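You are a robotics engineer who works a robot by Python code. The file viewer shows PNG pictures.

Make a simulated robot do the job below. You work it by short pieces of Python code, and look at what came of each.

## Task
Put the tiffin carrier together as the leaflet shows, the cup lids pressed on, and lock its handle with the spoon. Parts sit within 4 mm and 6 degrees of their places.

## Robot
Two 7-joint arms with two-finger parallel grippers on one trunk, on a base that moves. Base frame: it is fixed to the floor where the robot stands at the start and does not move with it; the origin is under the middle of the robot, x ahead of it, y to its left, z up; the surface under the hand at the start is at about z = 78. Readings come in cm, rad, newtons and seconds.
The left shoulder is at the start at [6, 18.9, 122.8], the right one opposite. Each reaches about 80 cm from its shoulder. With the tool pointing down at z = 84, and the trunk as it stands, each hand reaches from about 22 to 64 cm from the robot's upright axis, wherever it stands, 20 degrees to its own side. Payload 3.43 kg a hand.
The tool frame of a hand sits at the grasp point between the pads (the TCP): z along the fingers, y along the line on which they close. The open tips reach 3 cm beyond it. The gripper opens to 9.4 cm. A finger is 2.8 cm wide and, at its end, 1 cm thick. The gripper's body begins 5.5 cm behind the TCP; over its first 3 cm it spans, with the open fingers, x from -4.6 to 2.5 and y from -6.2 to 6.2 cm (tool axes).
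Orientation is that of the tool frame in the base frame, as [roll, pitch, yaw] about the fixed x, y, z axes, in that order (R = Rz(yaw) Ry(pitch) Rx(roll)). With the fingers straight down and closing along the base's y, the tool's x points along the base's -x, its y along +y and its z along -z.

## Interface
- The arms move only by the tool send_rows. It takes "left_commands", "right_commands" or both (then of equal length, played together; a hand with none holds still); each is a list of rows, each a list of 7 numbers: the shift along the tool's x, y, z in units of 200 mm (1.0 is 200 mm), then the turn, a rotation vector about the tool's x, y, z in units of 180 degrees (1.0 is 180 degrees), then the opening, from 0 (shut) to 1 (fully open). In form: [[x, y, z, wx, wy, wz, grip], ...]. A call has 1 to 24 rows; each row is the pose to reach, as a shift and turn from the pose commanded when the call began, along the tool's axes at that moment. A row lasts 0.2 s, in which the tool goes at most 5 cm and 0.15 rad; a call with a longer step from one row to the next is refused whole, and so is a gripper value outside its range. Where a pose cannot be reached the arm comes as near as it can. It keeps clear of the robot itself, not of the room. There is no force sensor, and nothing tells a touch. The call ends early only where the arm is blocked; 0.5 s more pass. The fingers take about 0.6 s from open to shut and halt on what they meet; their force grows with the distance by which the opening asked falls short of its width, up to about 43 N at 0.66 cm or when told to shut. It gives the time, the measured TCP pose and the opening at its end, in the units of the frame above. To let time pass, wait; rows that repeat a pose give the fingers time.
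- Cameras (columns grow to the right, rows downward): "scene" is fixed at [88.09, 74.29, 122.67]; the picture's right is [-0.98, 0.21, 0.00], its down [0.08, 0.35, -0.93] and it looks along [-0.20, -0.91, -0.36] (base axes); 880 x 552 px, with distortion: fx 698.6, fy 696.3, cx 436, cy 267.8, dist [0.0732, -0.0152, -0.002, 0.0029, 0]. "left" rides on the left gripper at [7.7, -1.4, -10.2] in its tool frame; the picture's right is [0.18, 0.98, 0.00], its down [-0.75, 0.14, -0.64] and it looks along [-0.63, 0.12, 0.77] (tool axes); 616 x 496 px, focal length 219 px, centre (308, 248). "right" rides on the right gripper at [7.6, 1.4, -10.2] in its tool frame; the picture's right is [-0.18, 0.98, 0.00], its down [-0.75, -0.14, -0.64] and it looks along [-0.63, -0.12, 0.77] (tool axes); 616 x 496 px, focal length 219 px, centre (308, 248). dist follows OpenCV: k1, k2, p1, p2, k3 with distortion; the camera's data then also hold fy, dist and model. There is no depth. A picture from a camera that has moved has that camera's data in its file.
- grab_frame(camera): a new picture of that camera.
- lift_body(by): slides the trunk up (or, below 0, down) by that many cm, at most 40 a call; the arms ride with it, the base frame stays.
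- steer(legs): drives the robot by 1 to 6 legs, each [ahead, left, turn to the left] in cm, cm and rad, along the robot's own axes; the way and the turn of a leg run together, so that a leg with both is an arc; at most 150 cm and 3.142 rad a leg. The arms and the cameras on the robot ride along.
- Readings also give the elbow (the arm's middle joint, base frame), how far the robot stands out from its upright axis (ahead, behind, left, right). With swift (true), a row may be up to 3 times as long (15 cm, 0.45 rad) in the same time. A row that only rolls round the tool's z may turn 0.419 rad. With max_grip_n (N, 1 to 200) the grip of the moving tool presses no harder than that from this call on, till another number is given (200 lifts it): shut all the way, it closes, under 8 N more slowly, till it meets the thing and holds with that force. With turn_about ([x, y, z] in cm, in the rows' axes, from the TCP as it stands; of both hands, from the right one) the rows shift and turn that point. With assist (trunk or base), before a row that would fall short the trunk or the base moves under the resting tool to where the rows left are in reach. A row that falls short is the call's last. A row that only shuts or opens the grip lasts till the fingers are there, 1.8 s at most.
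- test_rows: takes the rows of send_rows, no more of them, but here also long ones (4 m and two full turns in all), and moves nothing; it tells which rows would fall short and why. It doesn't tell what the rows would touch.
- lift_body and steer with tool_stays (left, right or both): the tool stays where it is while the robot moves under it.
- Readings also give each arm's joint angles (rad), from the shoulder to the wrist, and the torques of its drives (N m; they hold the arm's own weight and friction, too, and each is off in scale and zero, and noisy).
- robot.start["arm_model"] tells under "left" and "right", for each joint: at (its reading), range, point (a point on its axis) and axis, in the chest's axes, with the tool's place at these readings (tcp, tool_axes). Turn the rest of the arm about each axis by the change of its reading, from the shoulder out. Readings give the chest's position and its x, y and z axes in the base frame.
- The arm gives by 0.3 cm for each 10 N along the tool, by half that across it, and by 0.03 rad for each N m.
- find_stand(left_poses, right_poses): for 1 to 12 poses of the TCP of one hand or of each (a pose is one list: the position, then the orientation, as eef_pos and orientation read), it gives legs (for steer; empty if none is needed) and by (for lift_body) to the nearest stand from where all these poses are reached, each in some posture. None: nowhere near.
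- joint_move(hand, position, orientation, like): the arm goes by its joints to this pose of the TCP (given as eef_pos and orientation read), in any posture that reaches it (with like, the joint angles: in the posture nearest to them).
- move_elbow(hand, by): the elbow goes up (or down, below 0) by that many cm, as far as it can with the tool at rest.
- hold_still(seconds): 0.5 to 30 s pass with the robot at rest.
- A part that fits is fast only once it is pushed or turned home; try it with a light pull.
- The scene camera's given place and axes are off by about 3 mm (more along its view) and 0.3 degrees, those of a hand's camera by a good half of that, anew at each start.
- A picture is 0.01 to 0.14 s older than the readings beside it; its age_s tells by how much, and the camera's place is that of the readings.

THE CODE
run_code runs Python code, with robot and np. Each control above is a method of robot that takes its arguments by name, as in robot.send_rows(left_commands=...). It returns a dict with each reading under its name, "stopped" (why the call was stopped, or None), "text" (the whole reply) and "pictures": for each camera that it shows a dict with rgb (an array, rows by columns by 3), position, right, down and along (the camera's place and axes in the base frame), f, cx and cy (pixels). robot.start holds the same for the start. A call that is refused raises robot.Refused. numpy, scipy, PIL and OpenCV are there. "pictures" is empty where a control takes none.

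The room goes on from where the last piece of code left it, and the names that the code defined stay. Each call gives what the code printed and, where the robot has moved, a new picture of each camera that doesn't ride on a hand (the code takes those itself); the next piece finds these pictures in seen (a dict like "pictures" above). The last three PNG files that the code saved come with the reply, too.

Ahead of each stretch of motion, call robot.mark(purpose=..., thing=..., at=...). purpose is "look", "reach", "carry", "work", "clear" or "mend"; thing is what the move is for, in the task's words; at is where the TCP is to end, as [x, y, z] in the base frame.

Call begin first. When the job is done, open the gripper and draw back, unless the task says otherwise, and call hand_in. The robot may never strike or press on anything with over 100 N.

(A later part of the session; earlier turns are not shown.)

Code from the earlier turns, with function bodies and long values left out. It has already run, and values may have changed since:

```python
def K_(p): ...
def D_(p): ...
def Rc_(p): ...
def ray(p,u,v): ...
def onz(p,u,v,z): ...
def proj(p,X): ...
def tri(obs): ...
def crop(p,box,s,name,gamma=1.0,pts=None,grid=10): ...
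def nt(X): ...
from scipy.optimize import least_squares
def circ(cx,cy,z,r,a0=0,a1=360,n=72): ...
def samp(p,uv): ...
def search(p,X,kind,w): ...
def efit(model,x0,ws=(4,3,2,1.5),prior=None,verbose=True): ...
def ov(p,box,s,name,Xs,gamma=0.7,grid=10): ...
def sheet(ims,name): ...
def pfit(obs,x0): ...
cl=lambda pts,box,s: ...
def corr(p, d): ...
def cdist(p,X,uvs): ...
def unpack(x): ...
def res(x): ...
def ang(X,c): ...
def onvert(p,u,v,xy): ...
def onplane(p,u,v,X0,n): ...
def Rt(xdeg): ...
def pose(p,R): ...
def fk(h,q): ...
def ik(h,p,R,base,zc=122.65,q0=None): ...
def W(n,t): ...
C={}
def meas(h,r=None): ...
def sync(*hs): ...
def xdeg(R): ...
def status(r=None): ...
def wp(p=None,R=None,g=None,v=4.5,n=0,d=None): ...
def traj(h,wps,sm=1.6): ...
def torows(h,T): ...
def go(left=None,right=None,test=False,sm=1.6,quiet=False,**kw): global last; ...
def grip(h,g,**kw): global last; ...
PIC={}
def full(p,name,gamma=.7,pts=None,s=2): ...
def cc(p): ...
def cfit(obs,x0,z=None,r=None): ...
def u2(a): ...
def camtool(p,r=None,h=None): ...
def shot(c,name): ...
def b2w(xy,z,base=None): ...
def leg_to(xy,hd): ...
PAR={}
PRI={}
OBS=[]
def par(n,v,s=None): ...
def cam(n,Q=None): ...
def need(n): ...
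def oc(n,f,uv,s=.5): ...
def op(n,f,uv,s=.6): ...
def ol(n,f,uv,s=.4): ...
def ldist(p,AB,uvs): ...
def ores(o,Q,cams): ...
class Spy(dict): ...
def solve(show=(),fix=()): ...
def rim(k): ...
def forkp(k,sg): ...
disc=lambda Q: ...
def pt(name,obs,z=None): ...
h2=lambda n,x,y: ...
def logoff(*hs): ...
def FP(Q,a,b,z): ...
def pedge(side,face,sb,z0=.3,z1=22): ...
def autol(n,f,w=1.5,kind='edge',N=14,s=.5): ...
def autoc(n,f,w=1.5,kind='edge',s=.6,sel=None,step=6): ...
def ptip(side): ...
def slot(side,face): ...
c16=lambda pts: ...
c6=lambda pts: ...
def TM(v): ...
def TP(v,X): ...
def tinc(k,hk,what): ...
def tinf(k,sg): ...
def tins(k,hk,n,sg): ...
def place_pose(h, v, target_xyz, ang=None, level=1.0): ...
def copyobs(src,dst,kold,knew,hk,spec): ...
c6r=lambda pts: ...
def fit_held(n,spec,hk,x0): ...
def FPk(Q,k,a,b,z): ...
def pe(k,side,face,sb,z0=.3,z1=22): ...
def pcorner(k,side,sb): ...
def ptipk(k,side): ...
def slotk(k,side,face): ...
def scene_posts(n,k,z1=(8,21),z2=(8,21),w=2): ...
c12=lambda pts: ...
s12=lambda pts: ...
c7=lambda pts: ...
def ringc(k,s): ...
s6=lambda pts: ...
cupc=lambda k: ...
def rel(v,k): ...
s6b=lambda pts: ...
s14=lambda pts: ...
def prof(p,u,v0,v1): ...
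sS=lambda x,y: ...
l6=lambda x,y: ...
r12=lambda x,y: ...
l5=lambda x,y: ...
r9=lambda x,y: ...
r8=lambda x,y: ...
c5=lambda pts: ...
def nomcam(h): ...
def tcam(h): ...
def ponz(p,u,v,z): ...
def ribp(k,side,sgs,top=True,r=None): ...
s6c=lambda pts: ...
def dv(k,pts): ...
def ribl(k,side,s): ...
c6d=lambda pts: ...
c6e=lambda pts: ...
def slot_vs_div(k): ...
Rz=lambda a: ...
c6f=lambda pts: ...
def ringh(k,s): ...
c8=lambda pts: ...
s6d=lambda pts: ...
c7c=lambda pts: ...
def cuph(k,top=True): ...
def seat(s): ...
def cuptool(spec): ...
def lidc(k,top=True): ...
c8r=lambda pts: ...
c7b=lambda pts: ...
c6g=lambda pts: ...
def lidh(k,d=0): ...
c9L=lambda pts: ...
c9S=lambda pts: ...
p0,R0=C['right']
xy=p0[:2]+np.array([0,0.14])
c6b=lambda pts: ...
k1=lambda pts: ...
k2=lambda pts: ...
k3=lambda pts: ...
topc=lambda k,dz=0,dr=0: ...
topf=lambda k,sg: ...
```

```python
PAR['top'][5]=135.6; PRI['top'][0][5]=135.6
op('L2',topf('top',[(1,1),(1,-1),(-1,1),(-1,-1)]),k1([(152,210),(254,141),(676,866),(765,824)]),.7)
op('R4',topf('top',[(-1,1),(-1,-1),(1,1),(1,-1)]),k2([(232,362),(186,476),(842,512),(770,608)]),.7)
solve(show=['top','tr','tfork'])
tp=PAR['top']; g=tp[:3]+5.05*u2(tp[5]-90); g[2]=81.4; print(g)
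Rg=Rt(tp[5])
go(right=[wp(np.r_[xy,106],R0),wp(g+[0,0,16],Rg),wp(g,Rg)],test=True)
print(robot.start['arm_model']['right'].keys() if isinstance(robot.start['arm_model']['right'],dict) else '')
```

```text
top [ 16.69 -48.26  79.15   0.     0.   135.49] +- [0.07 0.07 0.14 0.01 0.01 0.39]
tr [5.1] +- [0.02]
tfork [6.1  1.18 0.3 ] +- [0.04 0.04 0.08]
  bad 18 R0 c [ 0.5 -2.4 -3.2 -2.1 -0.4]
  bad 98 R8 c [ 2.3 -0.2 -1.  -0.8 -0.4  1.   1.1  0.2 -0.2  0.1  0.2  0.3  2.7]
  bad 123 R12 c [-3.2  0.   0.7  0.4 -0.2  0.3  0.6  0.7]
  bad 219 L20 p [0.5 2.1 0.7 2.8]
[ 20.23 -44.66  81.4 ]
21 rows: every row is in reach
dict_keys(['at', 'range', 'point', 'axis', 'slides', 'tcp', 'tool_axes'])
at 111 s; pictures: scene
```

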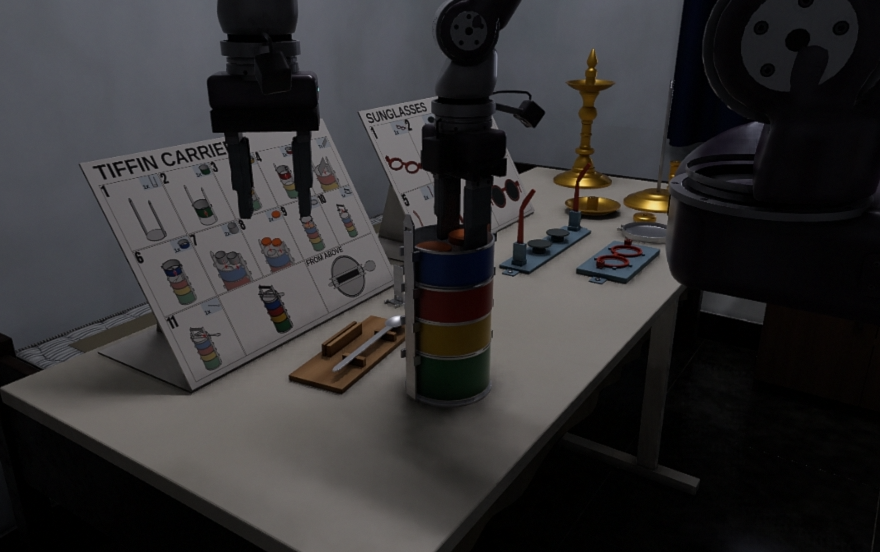

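```python
robot.mark(purpose='carry',thing='second cup with its lid',at=[float(xy[0]),float(xy[1]),98.55])
xy2=xy+np.array([0,-0.08])
go(right=[wp(np.r_[xy2,98.55],R0,v=.5)],sm=0.3)
robot.mark(purpose='clear',thing='second cup lid',at=[float(xy[0]),float(xy[1]),106.0])
grip('right',4.8)
go(right=[wp(np.r_[xy2,101],R0,v=1.8),wp(np.r_[xy2,105.8],R0,v=3)],sm=0.6,quiet=True)
shot('right','R38');shot('left','L38');shot('scene','S38')
hov=g+[0,0,5.0]
robot.mark(purpose='reach',thing='top lid',at=[float(v) for v in g])
go(right=[wp([60,-8.5,106.5],Rt(193),g=4.0),wp([26,-39.5,100],Rt(142),g=2.4),wp(g+[0,0,11],Rg),wp(hov,Rg,v=3)])
shot('right','R39');shot('left','L39');shot('scene','S39')
crop(PIC['R38'],(220,90,400,270),5,'a.png',gamma=0.7)
ov(cam('R39'),(140,40,460,300),3.5,'b.png',[topc('top')(PAR)[::4],topf('top',[(1,1),(1,-1),(-1,1),(-1,-1)])(PAR)],gamma=.8,grid=20)
crop(PIC['L39'],(20,130,240,330),5,'c.png',gamma=0.8)
```

```text
t 112.0 stopped None base [36.64, 22.8, -0.803] chest z 120.38
  left [ 89.     5.84 106.08] x@85.1 z [-0.  0. -1.] gap 4.54 meas-cmd [ 0.   -0.16  0.08] [0.12 0.08 0.08] q [0.183, 0.396, 0.492, 1.421, -0.002, 0.833, -1.031]
  right [68.32 -0.62 98.73] x@204.5 z [-0.  0. -1.] gap 3.98 meas-cmd [-0.18  0.23  0.18] [0.06 0.09 0.2 ] q [-0.672, 0.623, 0.309, 1.625, 0.002, 0.585, -0.564]
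right gap 4.8 None
t 118.1 stopped None base [36.64, 22.8, -0.803] chest z 120.31
  left [ 88.83   5.89 105.92] x@85.1 z [ 0.  0. -1.] gap 4.54 meas-cmd [-0.17 -0.11 -0.08] [ 0.23 -0.05  0.08] q [0.185, 0.396, 0.492, 1.422, -0.002, 0.833, -1.031]
  right [ 19.76 -44.71  86.33] x@135.9 z [-0. -0. -1.] gap 2.41 meas-cmd [-0.47 -0.05 -0.07] [-0.03  0.1   0.42] q [0.901, 1.138, 0.255, 1.098, -0.002, 0.648, -0.934]
at 118 s; pictures: scene, a.png, b.png, c.png
```

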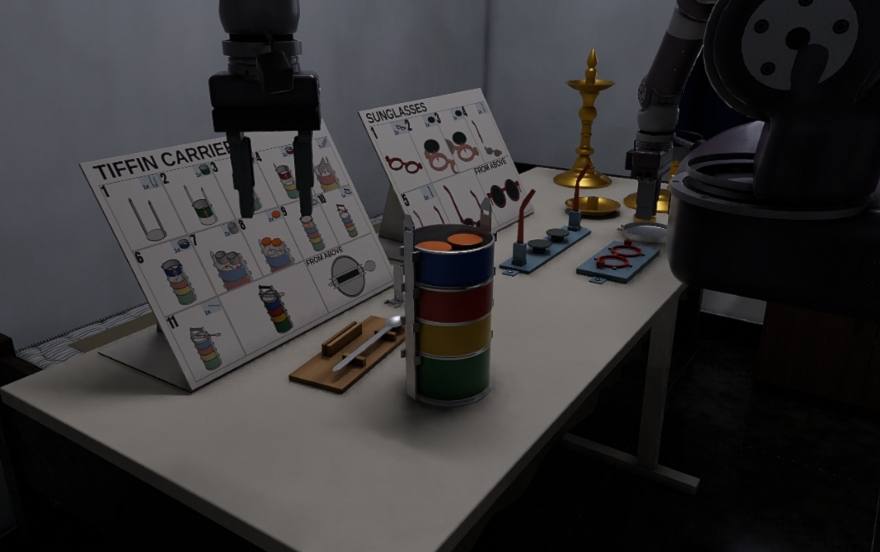

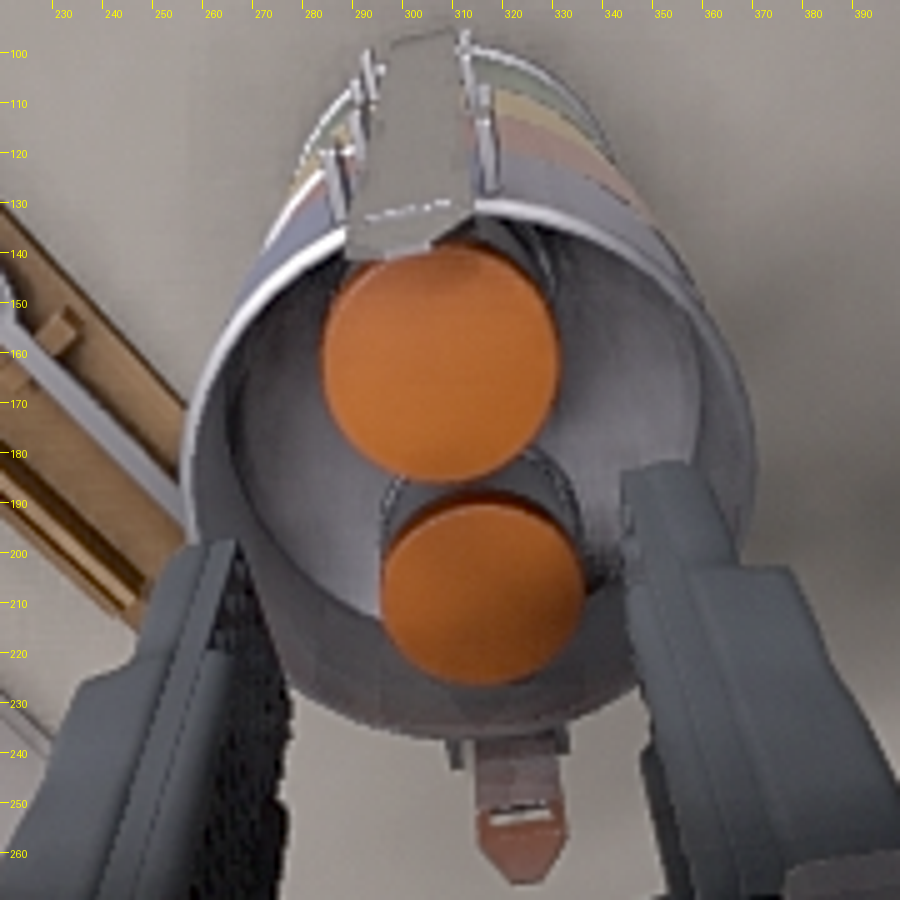

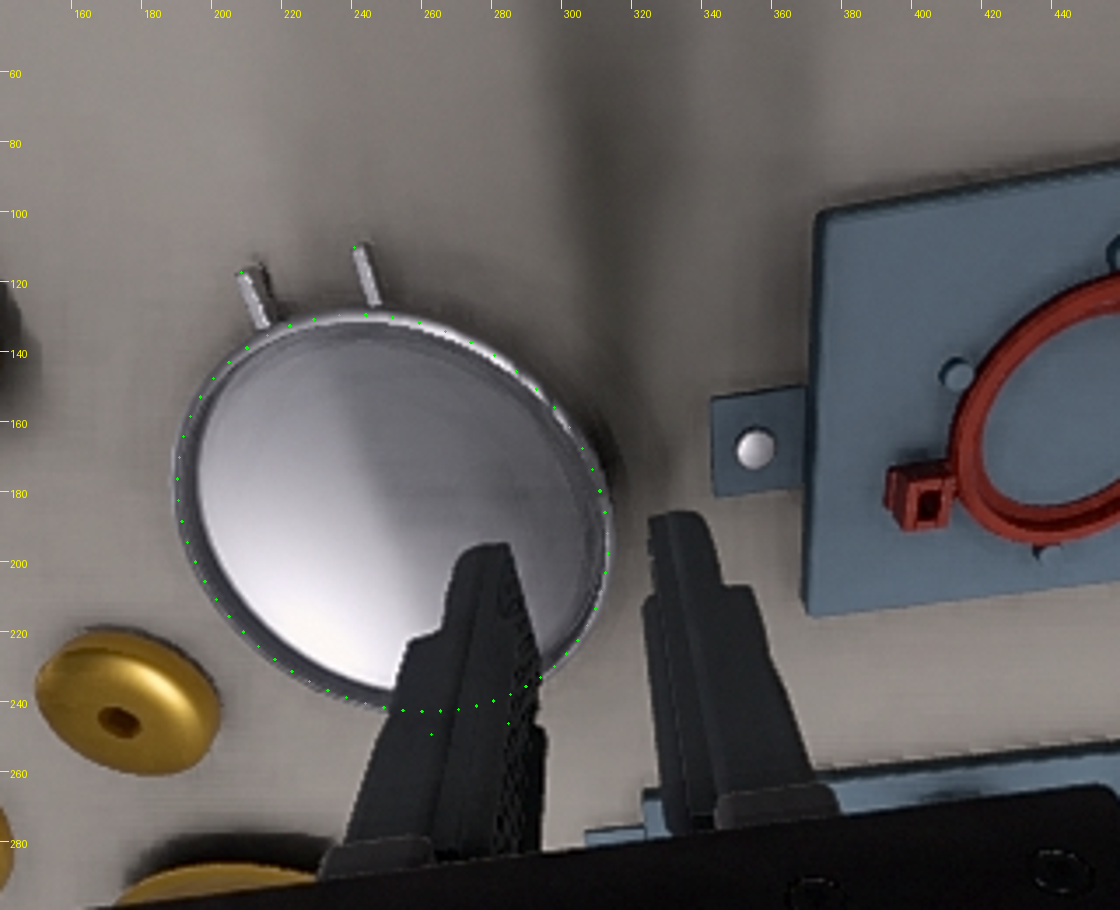

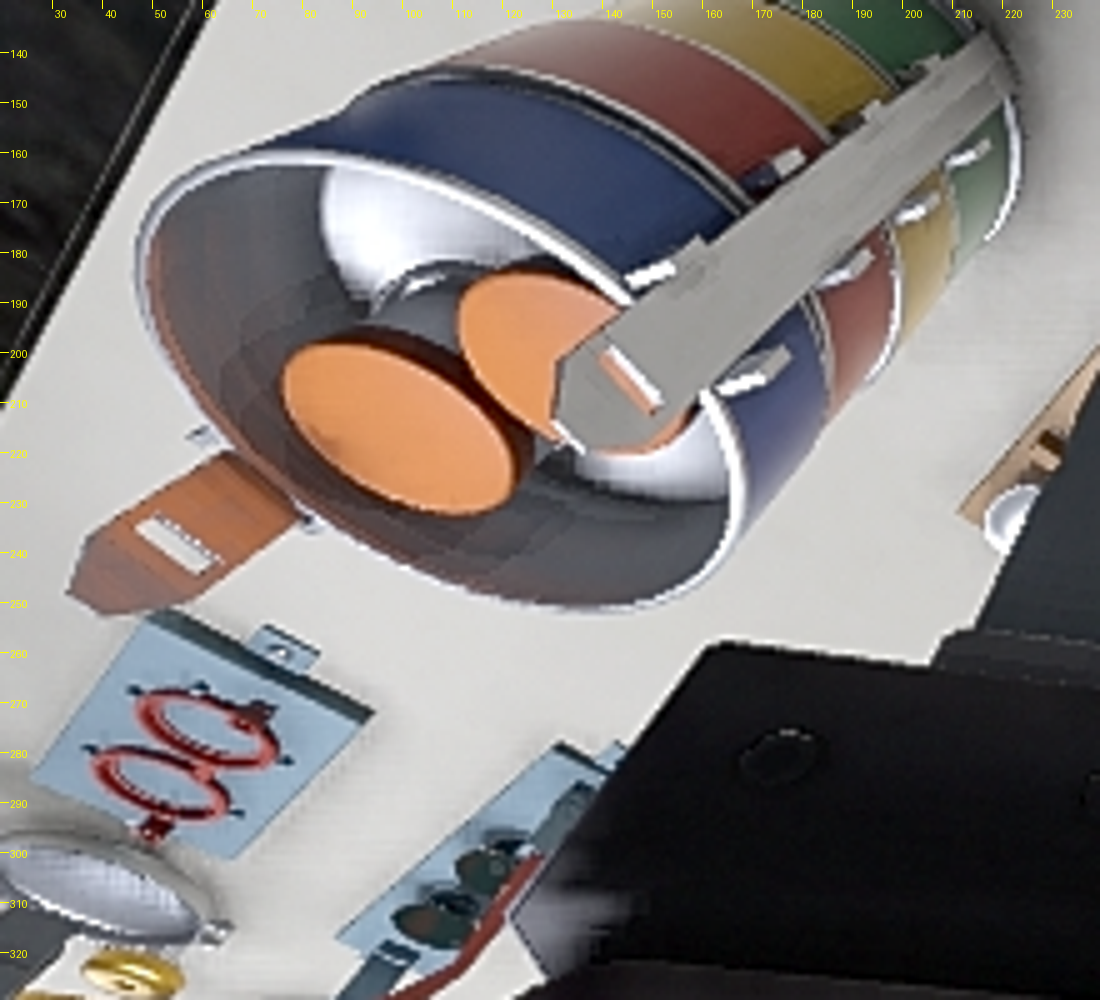

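```python
k4=lambda pts:cl(pts,(140,40),3.5)
oc('R39',topc('top'),k4([(178,470),(200,395),(250,346),(310,321),(380,315),(450,334),(520,375),(580,440),(606,510),(606,570),(580,640),(350,699),(270,655),(205,580)]),.6)
op('R39',topf('top',[(1,1),(1,-1)]),k4([(243,274),(359,247)]),.6)
k5=lambda pts:cl(pts,(220,90),5); k6=lambda pts:cl(pts,(20,130),5)
par('lB',[67.7,-1.14,96.45])
oc('R38',lidh('lB'),k5([(322,370),(345,295),(490,250),(540,295),(560,360),(540,425),(445,482),(360,450)]),.5)
oc('R38',lidh('lA'),k5([(382,595),(415,530),(485,502),(555,530),(584,590),(555,655),(480,686),(410,660)]),.5)
oc('R38',tinc('bF','h','rim'),k5([(187,490),(205,380),(260,292),(330,243),(500,207),(600,232),(690,300),(742,400),(750,470),(330,705),(450,737),(580,728)]),.6)
oc('L39',lidh('lB'),k6([(283,385),(300,350),(345,341),(430,365),(495,420),(516,470),(490,507),(440,514),(360,488),(300,432)]),.5)
oc('L39',lidh('lA'),k6([(458,330),(480,285),(530,272),(590,288),(475,380),(520,425),(610,452),(660,447)]),.5)
oc('L39',tinc('bF','h','rim'),k6([(143,270),(165,205),(230,165),(320,157),(420,182),(520,230),(600,282),(722,420),(740,490),(710,570),(620,607),(500,597),(380,555),(180,385)]),.6)
solve(show=['top','tr','lB','lA','bF','nR39'])
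print(meas('right')[0],C['right'][0])
crop(PIC['S39'],(385,180,515,290),8,'c.png',gamma=0.6)
```

```text
top [ 16.69 -48.27  79.14   0.     0.   135.31] +- [0.06 0.06 0.14 0.01 0.01 0.31]
tr [5.1] +- [0.02]
lB [67.71 -1.17 96.41] +- [0.04 0.04 0.13]
lA [71.98  0.73 96.45] +- [0.03 0.03 0.13]
bF [ 69.86  -0.13  97.19   0.18   0.16 204.14] +- [0.03 0.03 0.13 0.16 0.16 0.19]
nR39 [-0.01  0.    0.    0.   -0.    0.01] +- [0.06 0.06 0.06 0.09 0.09 0.1 ]
  bad 18 R0 c [ 0.5 -2.4 -3.2 -2.1 -0.4]
  bad 98 R8 c [ 2.3 -0.2 -1.  -0.8 -0.4  1.   1.2  0.2 -0.2  0.1  0.2  0.3  2.8]
  bad 123 R12 c [-3.2  0.   0.7  0.4 -0.2  0.3  0.6  0.7]
  bad 219 L20 p [0.5 2.1 0.7 2.8]
  bad 298 R38 c [-0.1 -0.1 -0.4  0.4  0.3 -0.2 -0.3 -0.1  0.1 -0.4 -0.4 -2.9]
[ 19.76 -44.71  86.33] [ 20.23 -44.66  86.4 ]
at 118 s; pictures: c.png
```

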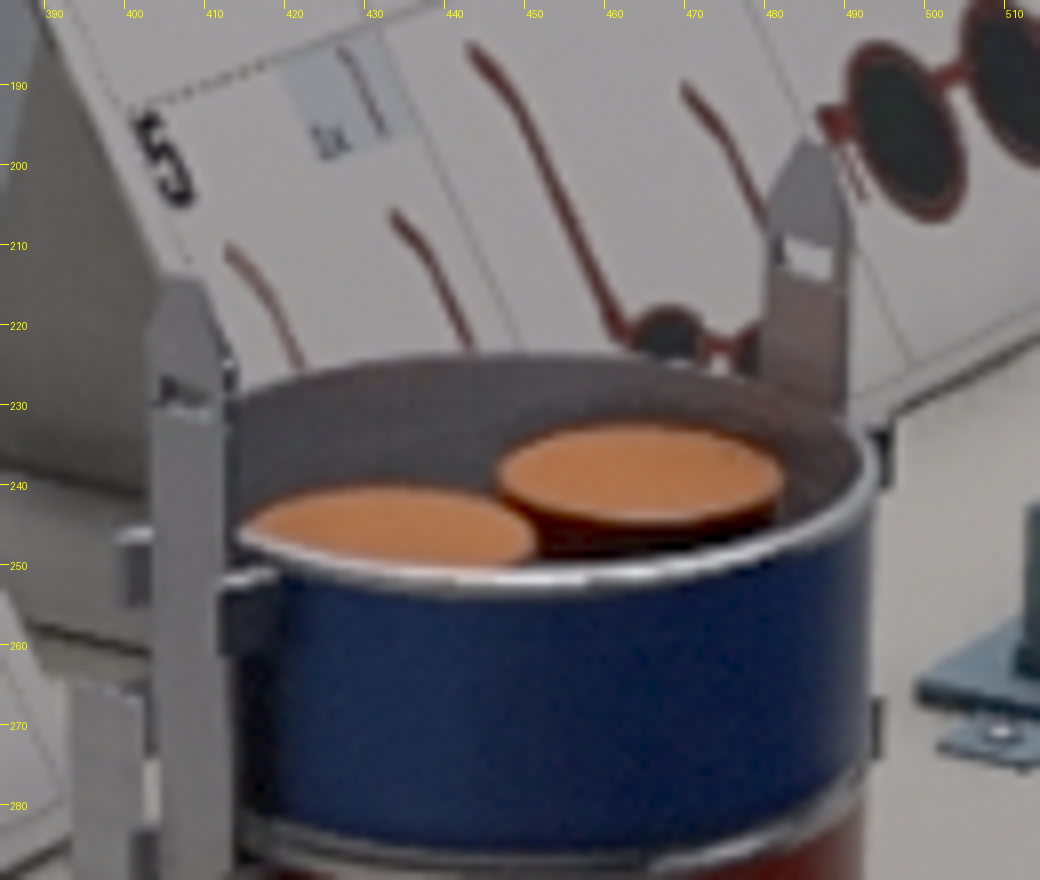

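```python
tp=PAR['top']; g=tp[:3]+5.05*u2(tp[5]-90); g[2]=81.42; gc=g+[0.3,0.03,0]; Rg=Rt(tp[5]-0.3)
robot.mark(purpose='reach',thing='top lid',at=[float(v) for v in g])
go(right=[wp(gc+[0,0,2],Rg,g=2.0,v=2.2),wp(gc,Rg,g=1.8,v=1.2)],sm=0.8)
shot('right','R40')
print(g)
ov(cam('R40'),(140,100,400,320),4,'b.png',[topc('top')(PAR)[::4],topf('top',[(1,1),(1,-1),(-1,1),(-1,-1)])(PAR)],gamma=.8,grid=20)
```

```text
t 119.3 stopped None base [36.64, 22.8, -0.803] chest z 120.34
  left [ 88.88   5.94 106.06] x@85.1 z [ 0.  0. -1.] gap 4.54 meas-cmd [-0.12 -0.06  0.06] [ 0.11 -0.04  0.08] q [0.185, 0.396, 0.492, 1.421, -0.002, 0.831, -1.031]
  right [ 20.32 -44.73  81.41] x@135.0 z [ 0. -0. -1.] gap 1.89 meas-cmd [-0.22 -0.08 -0.01] [-0.14 -0.19  0.04] q [0.892, 1.288, 0.244, 0.986, 0.007, 0.62, -0.918]
[ 20.24 -44.68  81.42]
at 119 s; pictures: scene, b.png
```

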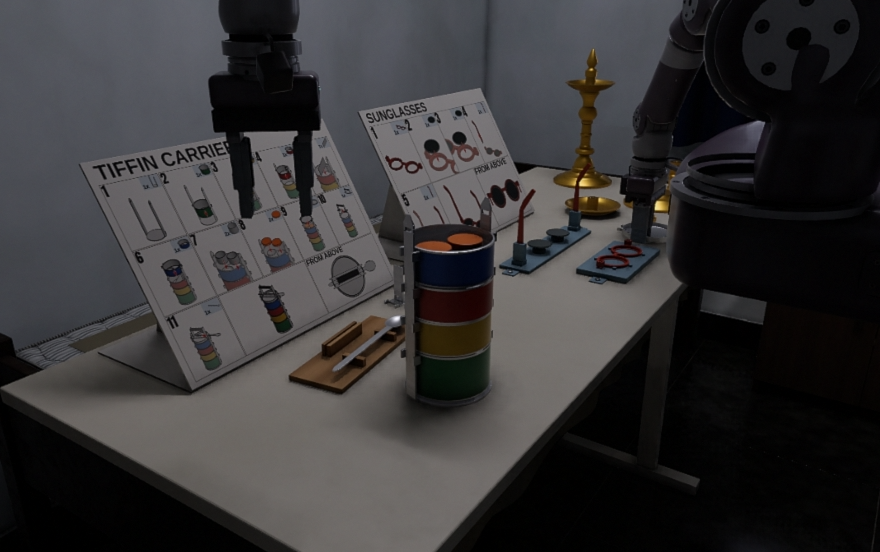

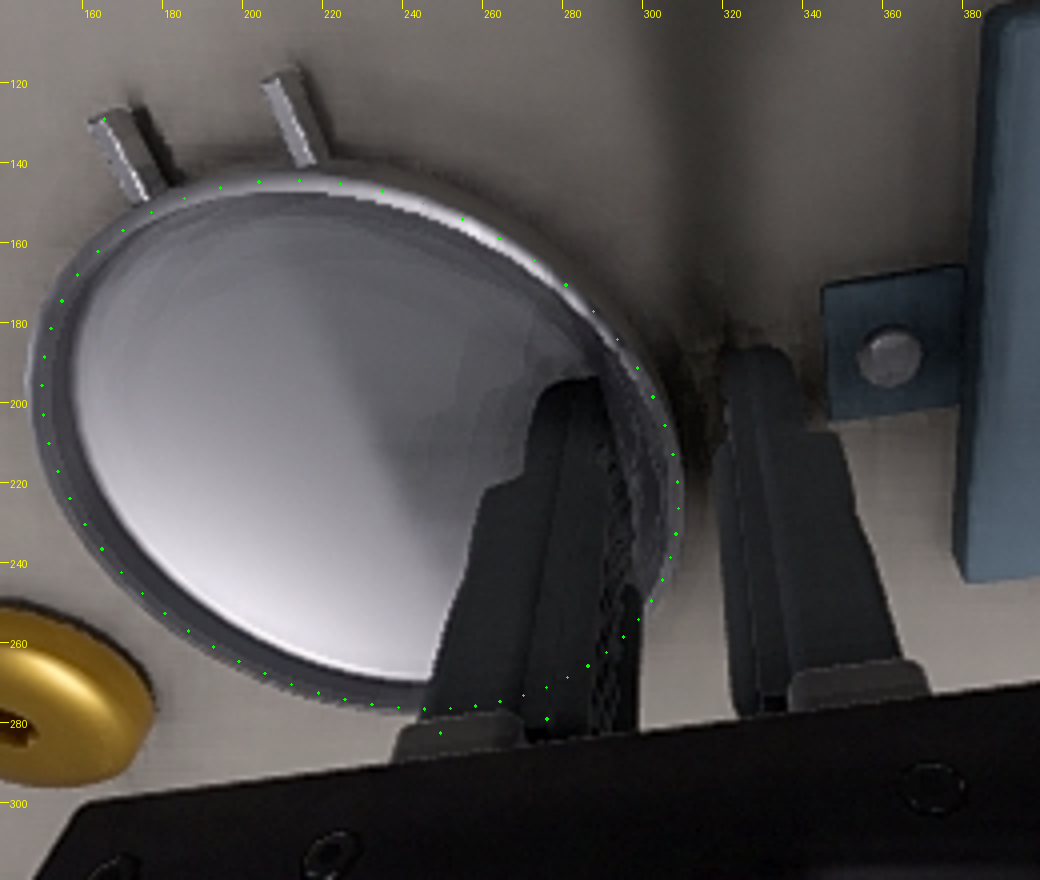

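```python
grip('right',0)
robot.mark(purpose='carry',thing='top lid',at=[68.0,4.6,104.9])
go(right=[wp(gc+[0,0,1.5],Rg,v=1.2),wp(gc+[0.5,1,8],Rg,v=3)],sm=0.8)
shot('right','R41')
crop(PIC['R41'],(130,100,340,310),5,'b.png',gamma=.8,grid=20)
```

```text
right gap 0.33 None
t 121.6 stopped None base [36.64, 22.8, -0.803] chest z 120.34
  left [ 88.8    5.79 106.08] x@85.1 z [ 0.  0. -1.] gap 4.54 meas-cmd [-0.2  -0.21  0.08] [ 0.23 -0.05  0.08] q [0.185, 0.396, 0.492, 1.421, -0.002, 0.833, -1.031]
  right [ 21.04 -43.74  89.37] x@135.0 z [ 0. -0. -1.] gap 0.33 meas-cmd [-0.   -0.09 -0.05] [-0.02 -0.23  0.04] q [0.881, 1.011, 0.291, 1.199, 0.005, 0.637, -0.908]
at 122 s; pictures: scene, b.png
```

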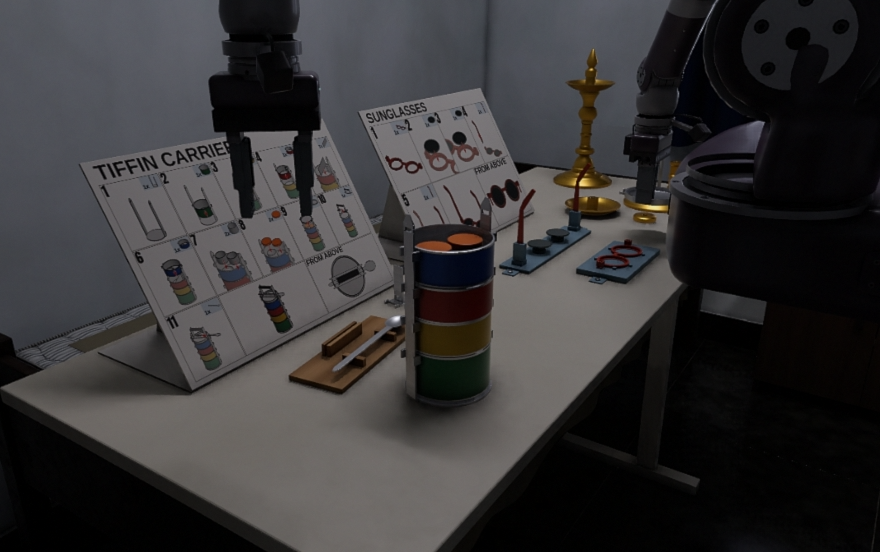

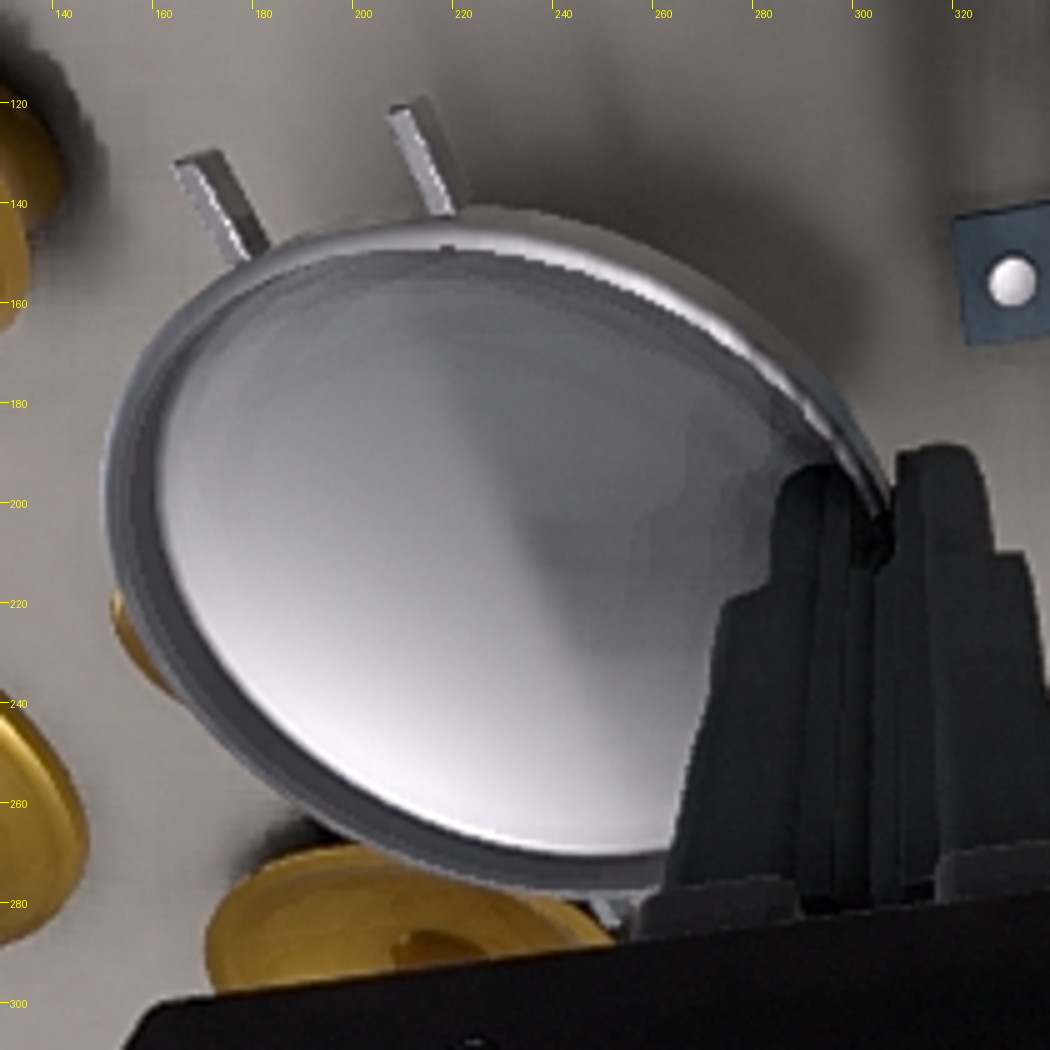

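```python
k7=lambda pts:cl(pts,(130,100),5)
rim41=k7([(114,500),(132,400),(180,320),(260,263),(350,239),(450,236),(560,256),(660,297),(750,355),(820,425),(870,495),(128,600),(205,725),(300,808),(420,866),(550,892)])
fk41=k7([(186,163),(400,110)])
def fit_top(n,rim,fk_,sg,x0):
    p=cam(n); Q=dict(PAR)
    def res(v):
        Q['v']=v
        return np.concatenate([cdist(p,topc('v')(Q),rim)/.6,(proj(p,topf('v',sg)(Q))-fk_).ravel()/.5,np.array(v[3:5])/1.0])
    r=least_squares(res,x0,loss='soft_l1'); print('held',r.x.round(2),abs(r.fun).max().round(1)); return r.x
v41=fit_top('R41',rim41,fk41,[(1,1),(1,-1)],[17.5,-47.3,87.1,0,0,135])
pm,Rm=meas('right'); print('in tool',Rm.T@(v41[:3]-pm), v41[5]-xdeg(Rm))
k8=lambda pts:cl(pts,(140,100),4)
v40=fit_top('R40',k8([(39,385),(55,305),(100,248),(175,200),(290,180),(400,195),(500,238),(590,310),(655,400),(677,490),(655,595),(50,470),(120,575),(230,660),(370,706)]),k8([(96,122),(270,82)]),[(1,1),(1,-1)],PAR['top'])
print(PAR['top'])
```

```text
held [ 17.4  -47.25  87.08  -0.56  -0.3  135.8 ] 1.8
in tool [ 0.1  -5.06  2.28] 0.7575768976537915
held [ 16.67 -48.26  79.18  -0.23   0.39 135.91] 1.4
[ 16.69 -48.27  79.14   0.     0.   135.31]
at 122 s; pictures: none, as the robot has not moved
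```

```python
F=PAR['F2']
pT,RT=place_pose('right',v41,[F[0],F[1],102.95],ang=F[2]+180 if False else None)
print(pT,xdeg(RT))
# want x@204 side
def place_pose2(h,v,target_xyz,a,level=1.0):
    o,R=TM(v); _,Rd=TM([0,0,0,v[3]*(1-level),v[4]*(1-level),a]); D=Rd@R.T
    return np.array(target_xyz)+D@(C[h][0]-o), D@C[h][1]
pT,RT=place_pose2('right',v41,[F[0],F[1],102.95],F[2]+180)
pT=pT+np.array([0.2,-0.1,0.0]); print(pT,xdeg(RT),RT[:,2])
robot.mark(purpose='carry',thing='top lid',at=[float(pT[0]),float(pT[1]),100.4])
go(right=[wp([27,-36,101],Rt(146)),wp([55,-7,107],Rt(195)),wp(pT+[0,0,1.6],RT,v=3.5),wp(pT,RT,v=1.2)])
shot('right','R42');shot('left','L42');shot('scene','S42')
crop(PIC['R42'],(130,100,340,310),5,'a.png',gamma=.7,grid=20)
crop(PIC['L42'],(0,130,220,330),5,'b.png',gamma=0.8)
crop(PIC['S42'],(385,160,515,270),8,'c.png',gamma=0.6)
```

```text
[ 68.     4.72 105.31] 204.18719640063134
[ 68.25   4.65 105.31] 203.53170050566635 [-0.01 -0.   -1.  ]
t 126.9 stopped None base [36.64, 22.8, -0.803] chest z 120.94
  left [ 88.96   5.86 106.  ] x@85.1 z [-0.  0. -1.] gap 4.54 meas-cmd [-0.04 -0.14  0.  ] [0.12 0.08 0.08] q [0.183, 0.4, 0.517, 1.408, -0.002, 0.819, -1.03]
  right [ 68.15   4.64 105.38] x@203.5 z [-0.01  0.   -1.  ] gap 0.33 meas-cmd [-0.1  -0.01  0.07] [ 0.09  0.   -0.01] q [-0.803, 0.463, 0.337, 1.613, 0.0, 0.737, -0.412]
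at 127 s; pictures: scene, a.png, b.png, c.png
```

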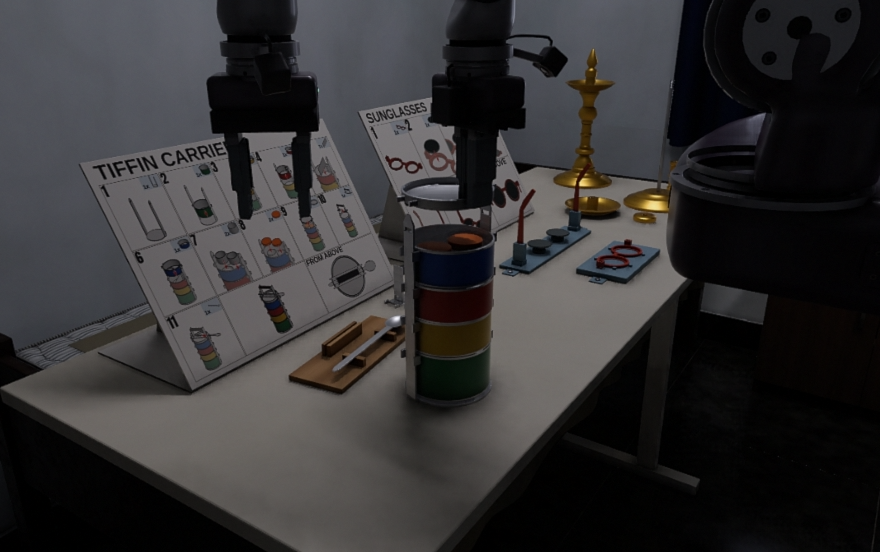

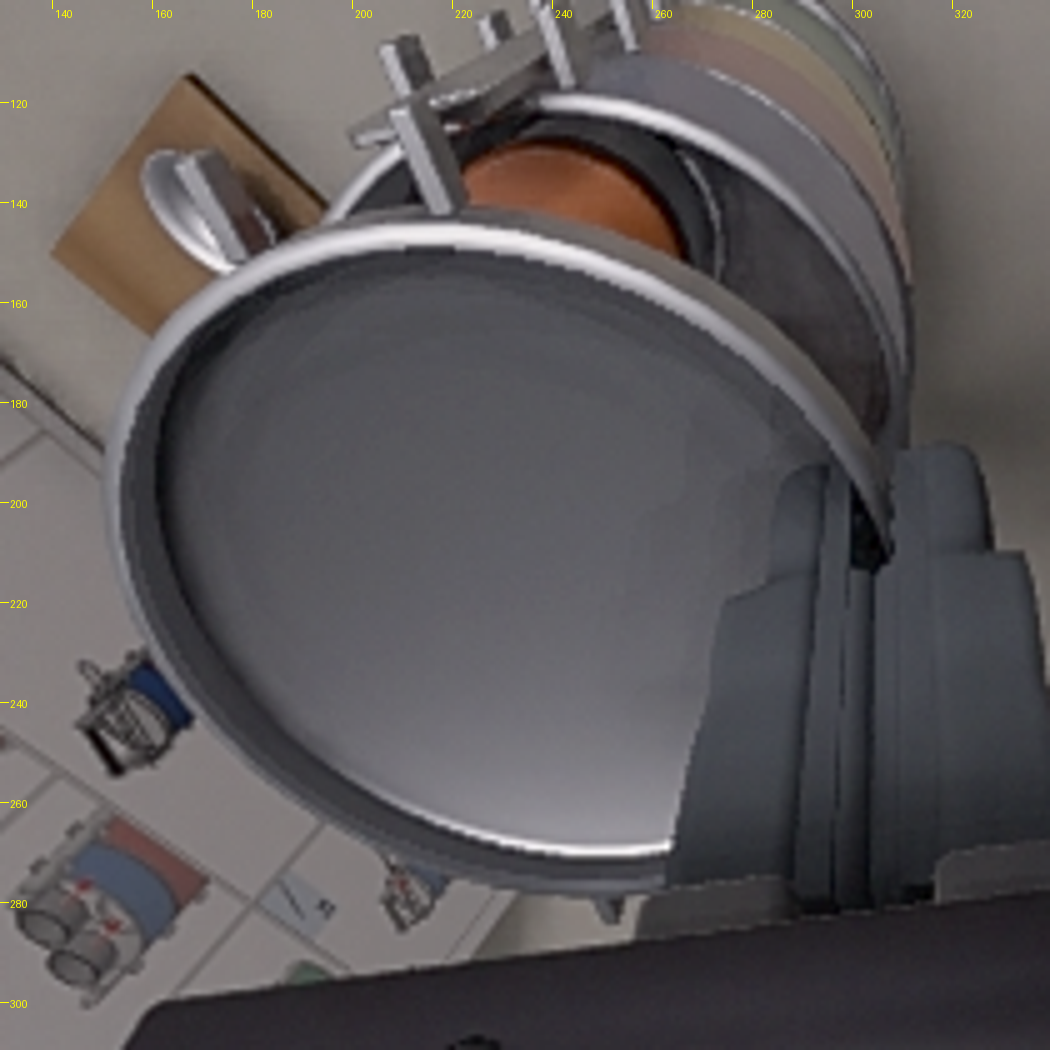

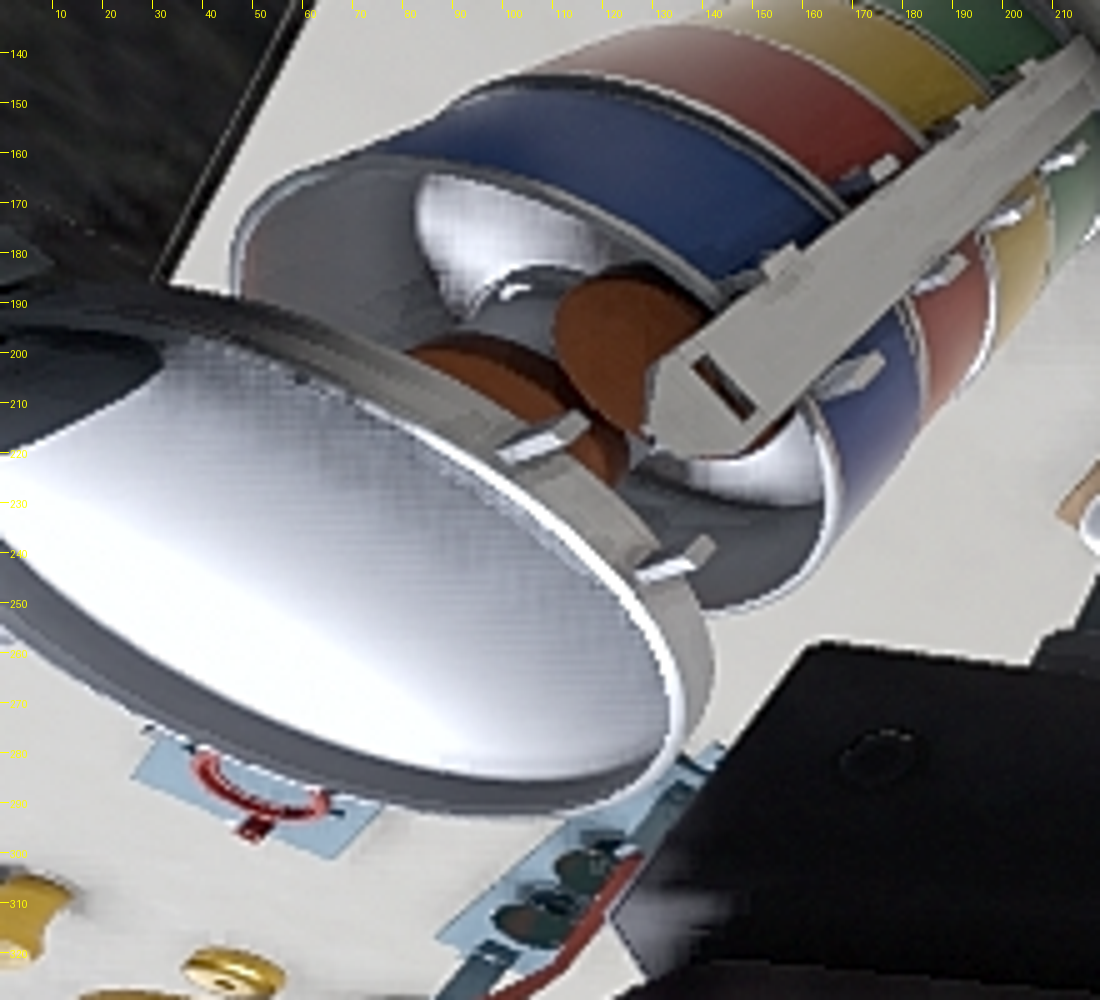

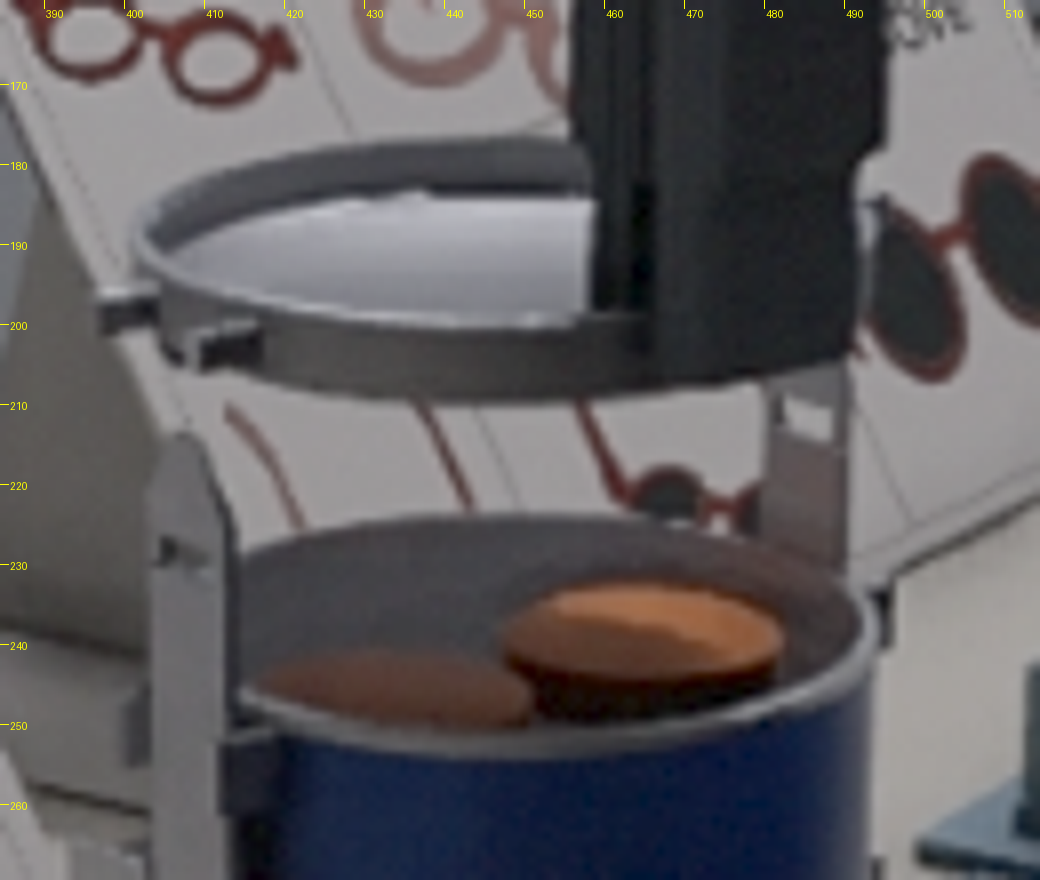

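```python
par('t42',[70.1,0.0,103.0,0,0,204.3]); par('tb',[1.0])
k9=lambda pts:cl(pts,(0,130),5); k10=lambda pts:cl(pts,(385,160),8)
oc('R42',topc('t42'),k7([(114,500),(132,400),(180,320),(260,263),(350,239),(450,236),(560,256),(660,297),(750,355),(820,425),(870,495),(128,600),(205,725),(300,808),(420,866),(550,892)]),.6)
op('R42',topf('t42',[(1,1),(1,-1)]),k7([(186,163),(400,110)]),.5)
oc('R42',tinc('bF','h','rim'),k7([(340,205),(385,158),(560,103),(640,111),(730,150),(810,215),(870,300),(900,380)]),.6)
oc('L42',topc('t42'),k9([(300,368),(400,413),(500,470),(590,550),(655,635),(678,715),(650,780),(560,812),(440,807),(300,775),(150,720),(40,660)]),.6)
op('L42',topf('t42',[(-1,1),(-1,-1)]),k9([(557,437),(692,562)]),.6)
oc('L42',tinc('bF','h','rim'),k9([(238,260),(265,205),(330,168),(420,160),(520,183),(620,232),(700,287),(818,425),(835,495),(805,575),(730,609)]),.6)
oc('S42',topc('t42'),k10([(139,240),(180,190),(280,157),(420,141),(540,139),(200,286),(320,312),(480,320),(620,314)]),.5)
op('S42',topf('t42',[(-1,1),(-1,-1)]),k10([(194,338),(102,302)]),.6)
oc('S42',tinc('bF','h','rim'),k10([(270,714),(380,740),(520,752),(660,741),(790,706),(868,640),(840,590),(700,530),(520,516),(330,533)]),.6)
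solve(show=['t42','bF','F2','nR42','nL42'])
print(rel(PAR['t42'],'F2')); print(rel(PAR['bF'],'F2'))
```

```text
t42 [ 70.15  -0.08 103.11   0.05   1.07 203.48] +- [0.04 0.04 0.13 0.25 0.3  0.44]
bF [ 69.87  -0.12  97.18   0.09   0.19 204.13] +- [0.03 0.03 0.13 0.15 0.16 0.19]
F2 [70.06  0.04 24.33] +- [0.03 0.03 0.14]
nR42 [-0.11 -0.07  0.07 -0.07  0.05 -0.01] +- [0.05 0.05 0.05 0.11 0.1  0.1 ]
nL42 [-0.08  0.18 -0.04  0.02  0.03  0.06] +- [0.06 0.06 0.06 0.1  0.09 0.11]
  bad 18 R0 c [ 0.5 -2.3 -3.2 -2.1 -0.4]
  bad 98 R8 c [ 2.3 -0.2 -1.  -0.8 -0.4  1.   1.2  0.2 -0.2  0.1  0.3  0.3  2.8]
  bad 123 R12 c [-3.2  0.   0.7  0.4 -0.2  0.3  0.6  0.8]
  bad 219 L20 p [0.5 2.1 0.7 2.8]
  bad 298 R38 c [-0.1 -0.1 -0.4  0.3  0.3 -0.2 -0.3 -0.1  0.1 -0.4 -0.4 -3. ]
  bad 306 L42 p [ 27.3  24.8 -24.5 -23.9]
  bad 309 S42 p [-12.1  -5.   11.1   3.9]
along 0.03 across -0.15 z 103.11 tilt 0.0 1.1 ang -0.8
along -0.24 across -0.07 z 97.18 tilt 0.1 0.2 ang -0.2
at 127 s; pictures: none, as the robot has not moved
```

```python
for j in (306,309):
    o=OBS[j]; OBS[j]=(o[0],o[1],o[2],o[3][::-1].copy(),o[4])
par('F3',PAR['F2'].copy())
scene_posts('S42','F3',z1=(8,21),z2=(19.9,21.8))
solve(show=['t42','bF','F3','nR42','nL42'],fix=[])
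ov(cam('L42'),(0,130,220,330),5,'b.png',[topc('t42')(PAR)[::4],topf('t42',[(-1,1),(-1,-1)])(PAR),np.array(slotk('F2',1,1)(PAR)),np.array(pcorner('F2',1,1)(PAR)),np.array(pcorner('F2',1,-1)(PAR))]+[np.linspace(*pe('F2',1,1,s)(PAR),40) for s in(1,-1)],gamma=.8)
ov(cam('R42'),(180,85,280,165),10,'a.png',[topc('t42')(PAR)[::4],topf('t42',[(1,1),(1,-1)])(PAR),np.array(slotk('F2',-1,1)(PAR)),np.array(pcorner('F2',-1,1)(PAR)),np.array(pcorner('F2',-1,-1)(PAR))]+[np.linspace(*pe('F2',-1,1,s)(PAR),40) for s in(1,-1)],gamma=.8)
print(rel(PAR['t42'],'F2'),'|',rel(PAR['t42'],'F3'))
```

```text
t42 [ 70.15  -0.06 103.1    0.12   0.85 204.07] +- [0.03 0.04 0.13 0.24 0.29 0.25]
bF [ 69.87  -0.12  97.16   0.08   0.18 204.13] +- [0.03 0.03 0.13 0.15 0.16 0.19]
F3 [69.89 -0.85 23.03] +- [0.15 0.64 0.67]
nR42 [-0.1  -0.06  0.06 -0.07  0.04  0.03] +- [0.05 0.05 0.05 0.11 0.1  0.1 ]
nL42 [-0.09  0.17 -0.01  0.02  0.05  0.05] +- [0.06 0.06 0.06 0.1  0.09 0.1 ]
  bad 18 R0 c [ 0.5 -2.3 -3.2 -2.1 -0.4]
  bad 98 R8 c [ 2.3 -0.2 -1.  -0.8 -0.4  1.   1.2  0.3 -0.2  0.1  0.3  0.3  2.8]
  bad 123 R12 c [-3.2 -0.   0.7  0.4 -0.2  0.3  0.6  0.8]
  bad 219 L20 p [0.5 2.2 0.7 2.8]
  bad 298 R38 c [-0.1 -0.1 -0.4  0.3  0.3 -0.2 -0.3 -0.1  0.1 -0.4 -0.4 -3. ]
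along 0.04 across -0.13 z 103.10 tilt 0.1 0.9 ang -0.3 | along 0.55 across 0.62 z 103.10 tilt 0.1 0.9 ang 1.0
at 127 s; pictures: b.png, a.png
```

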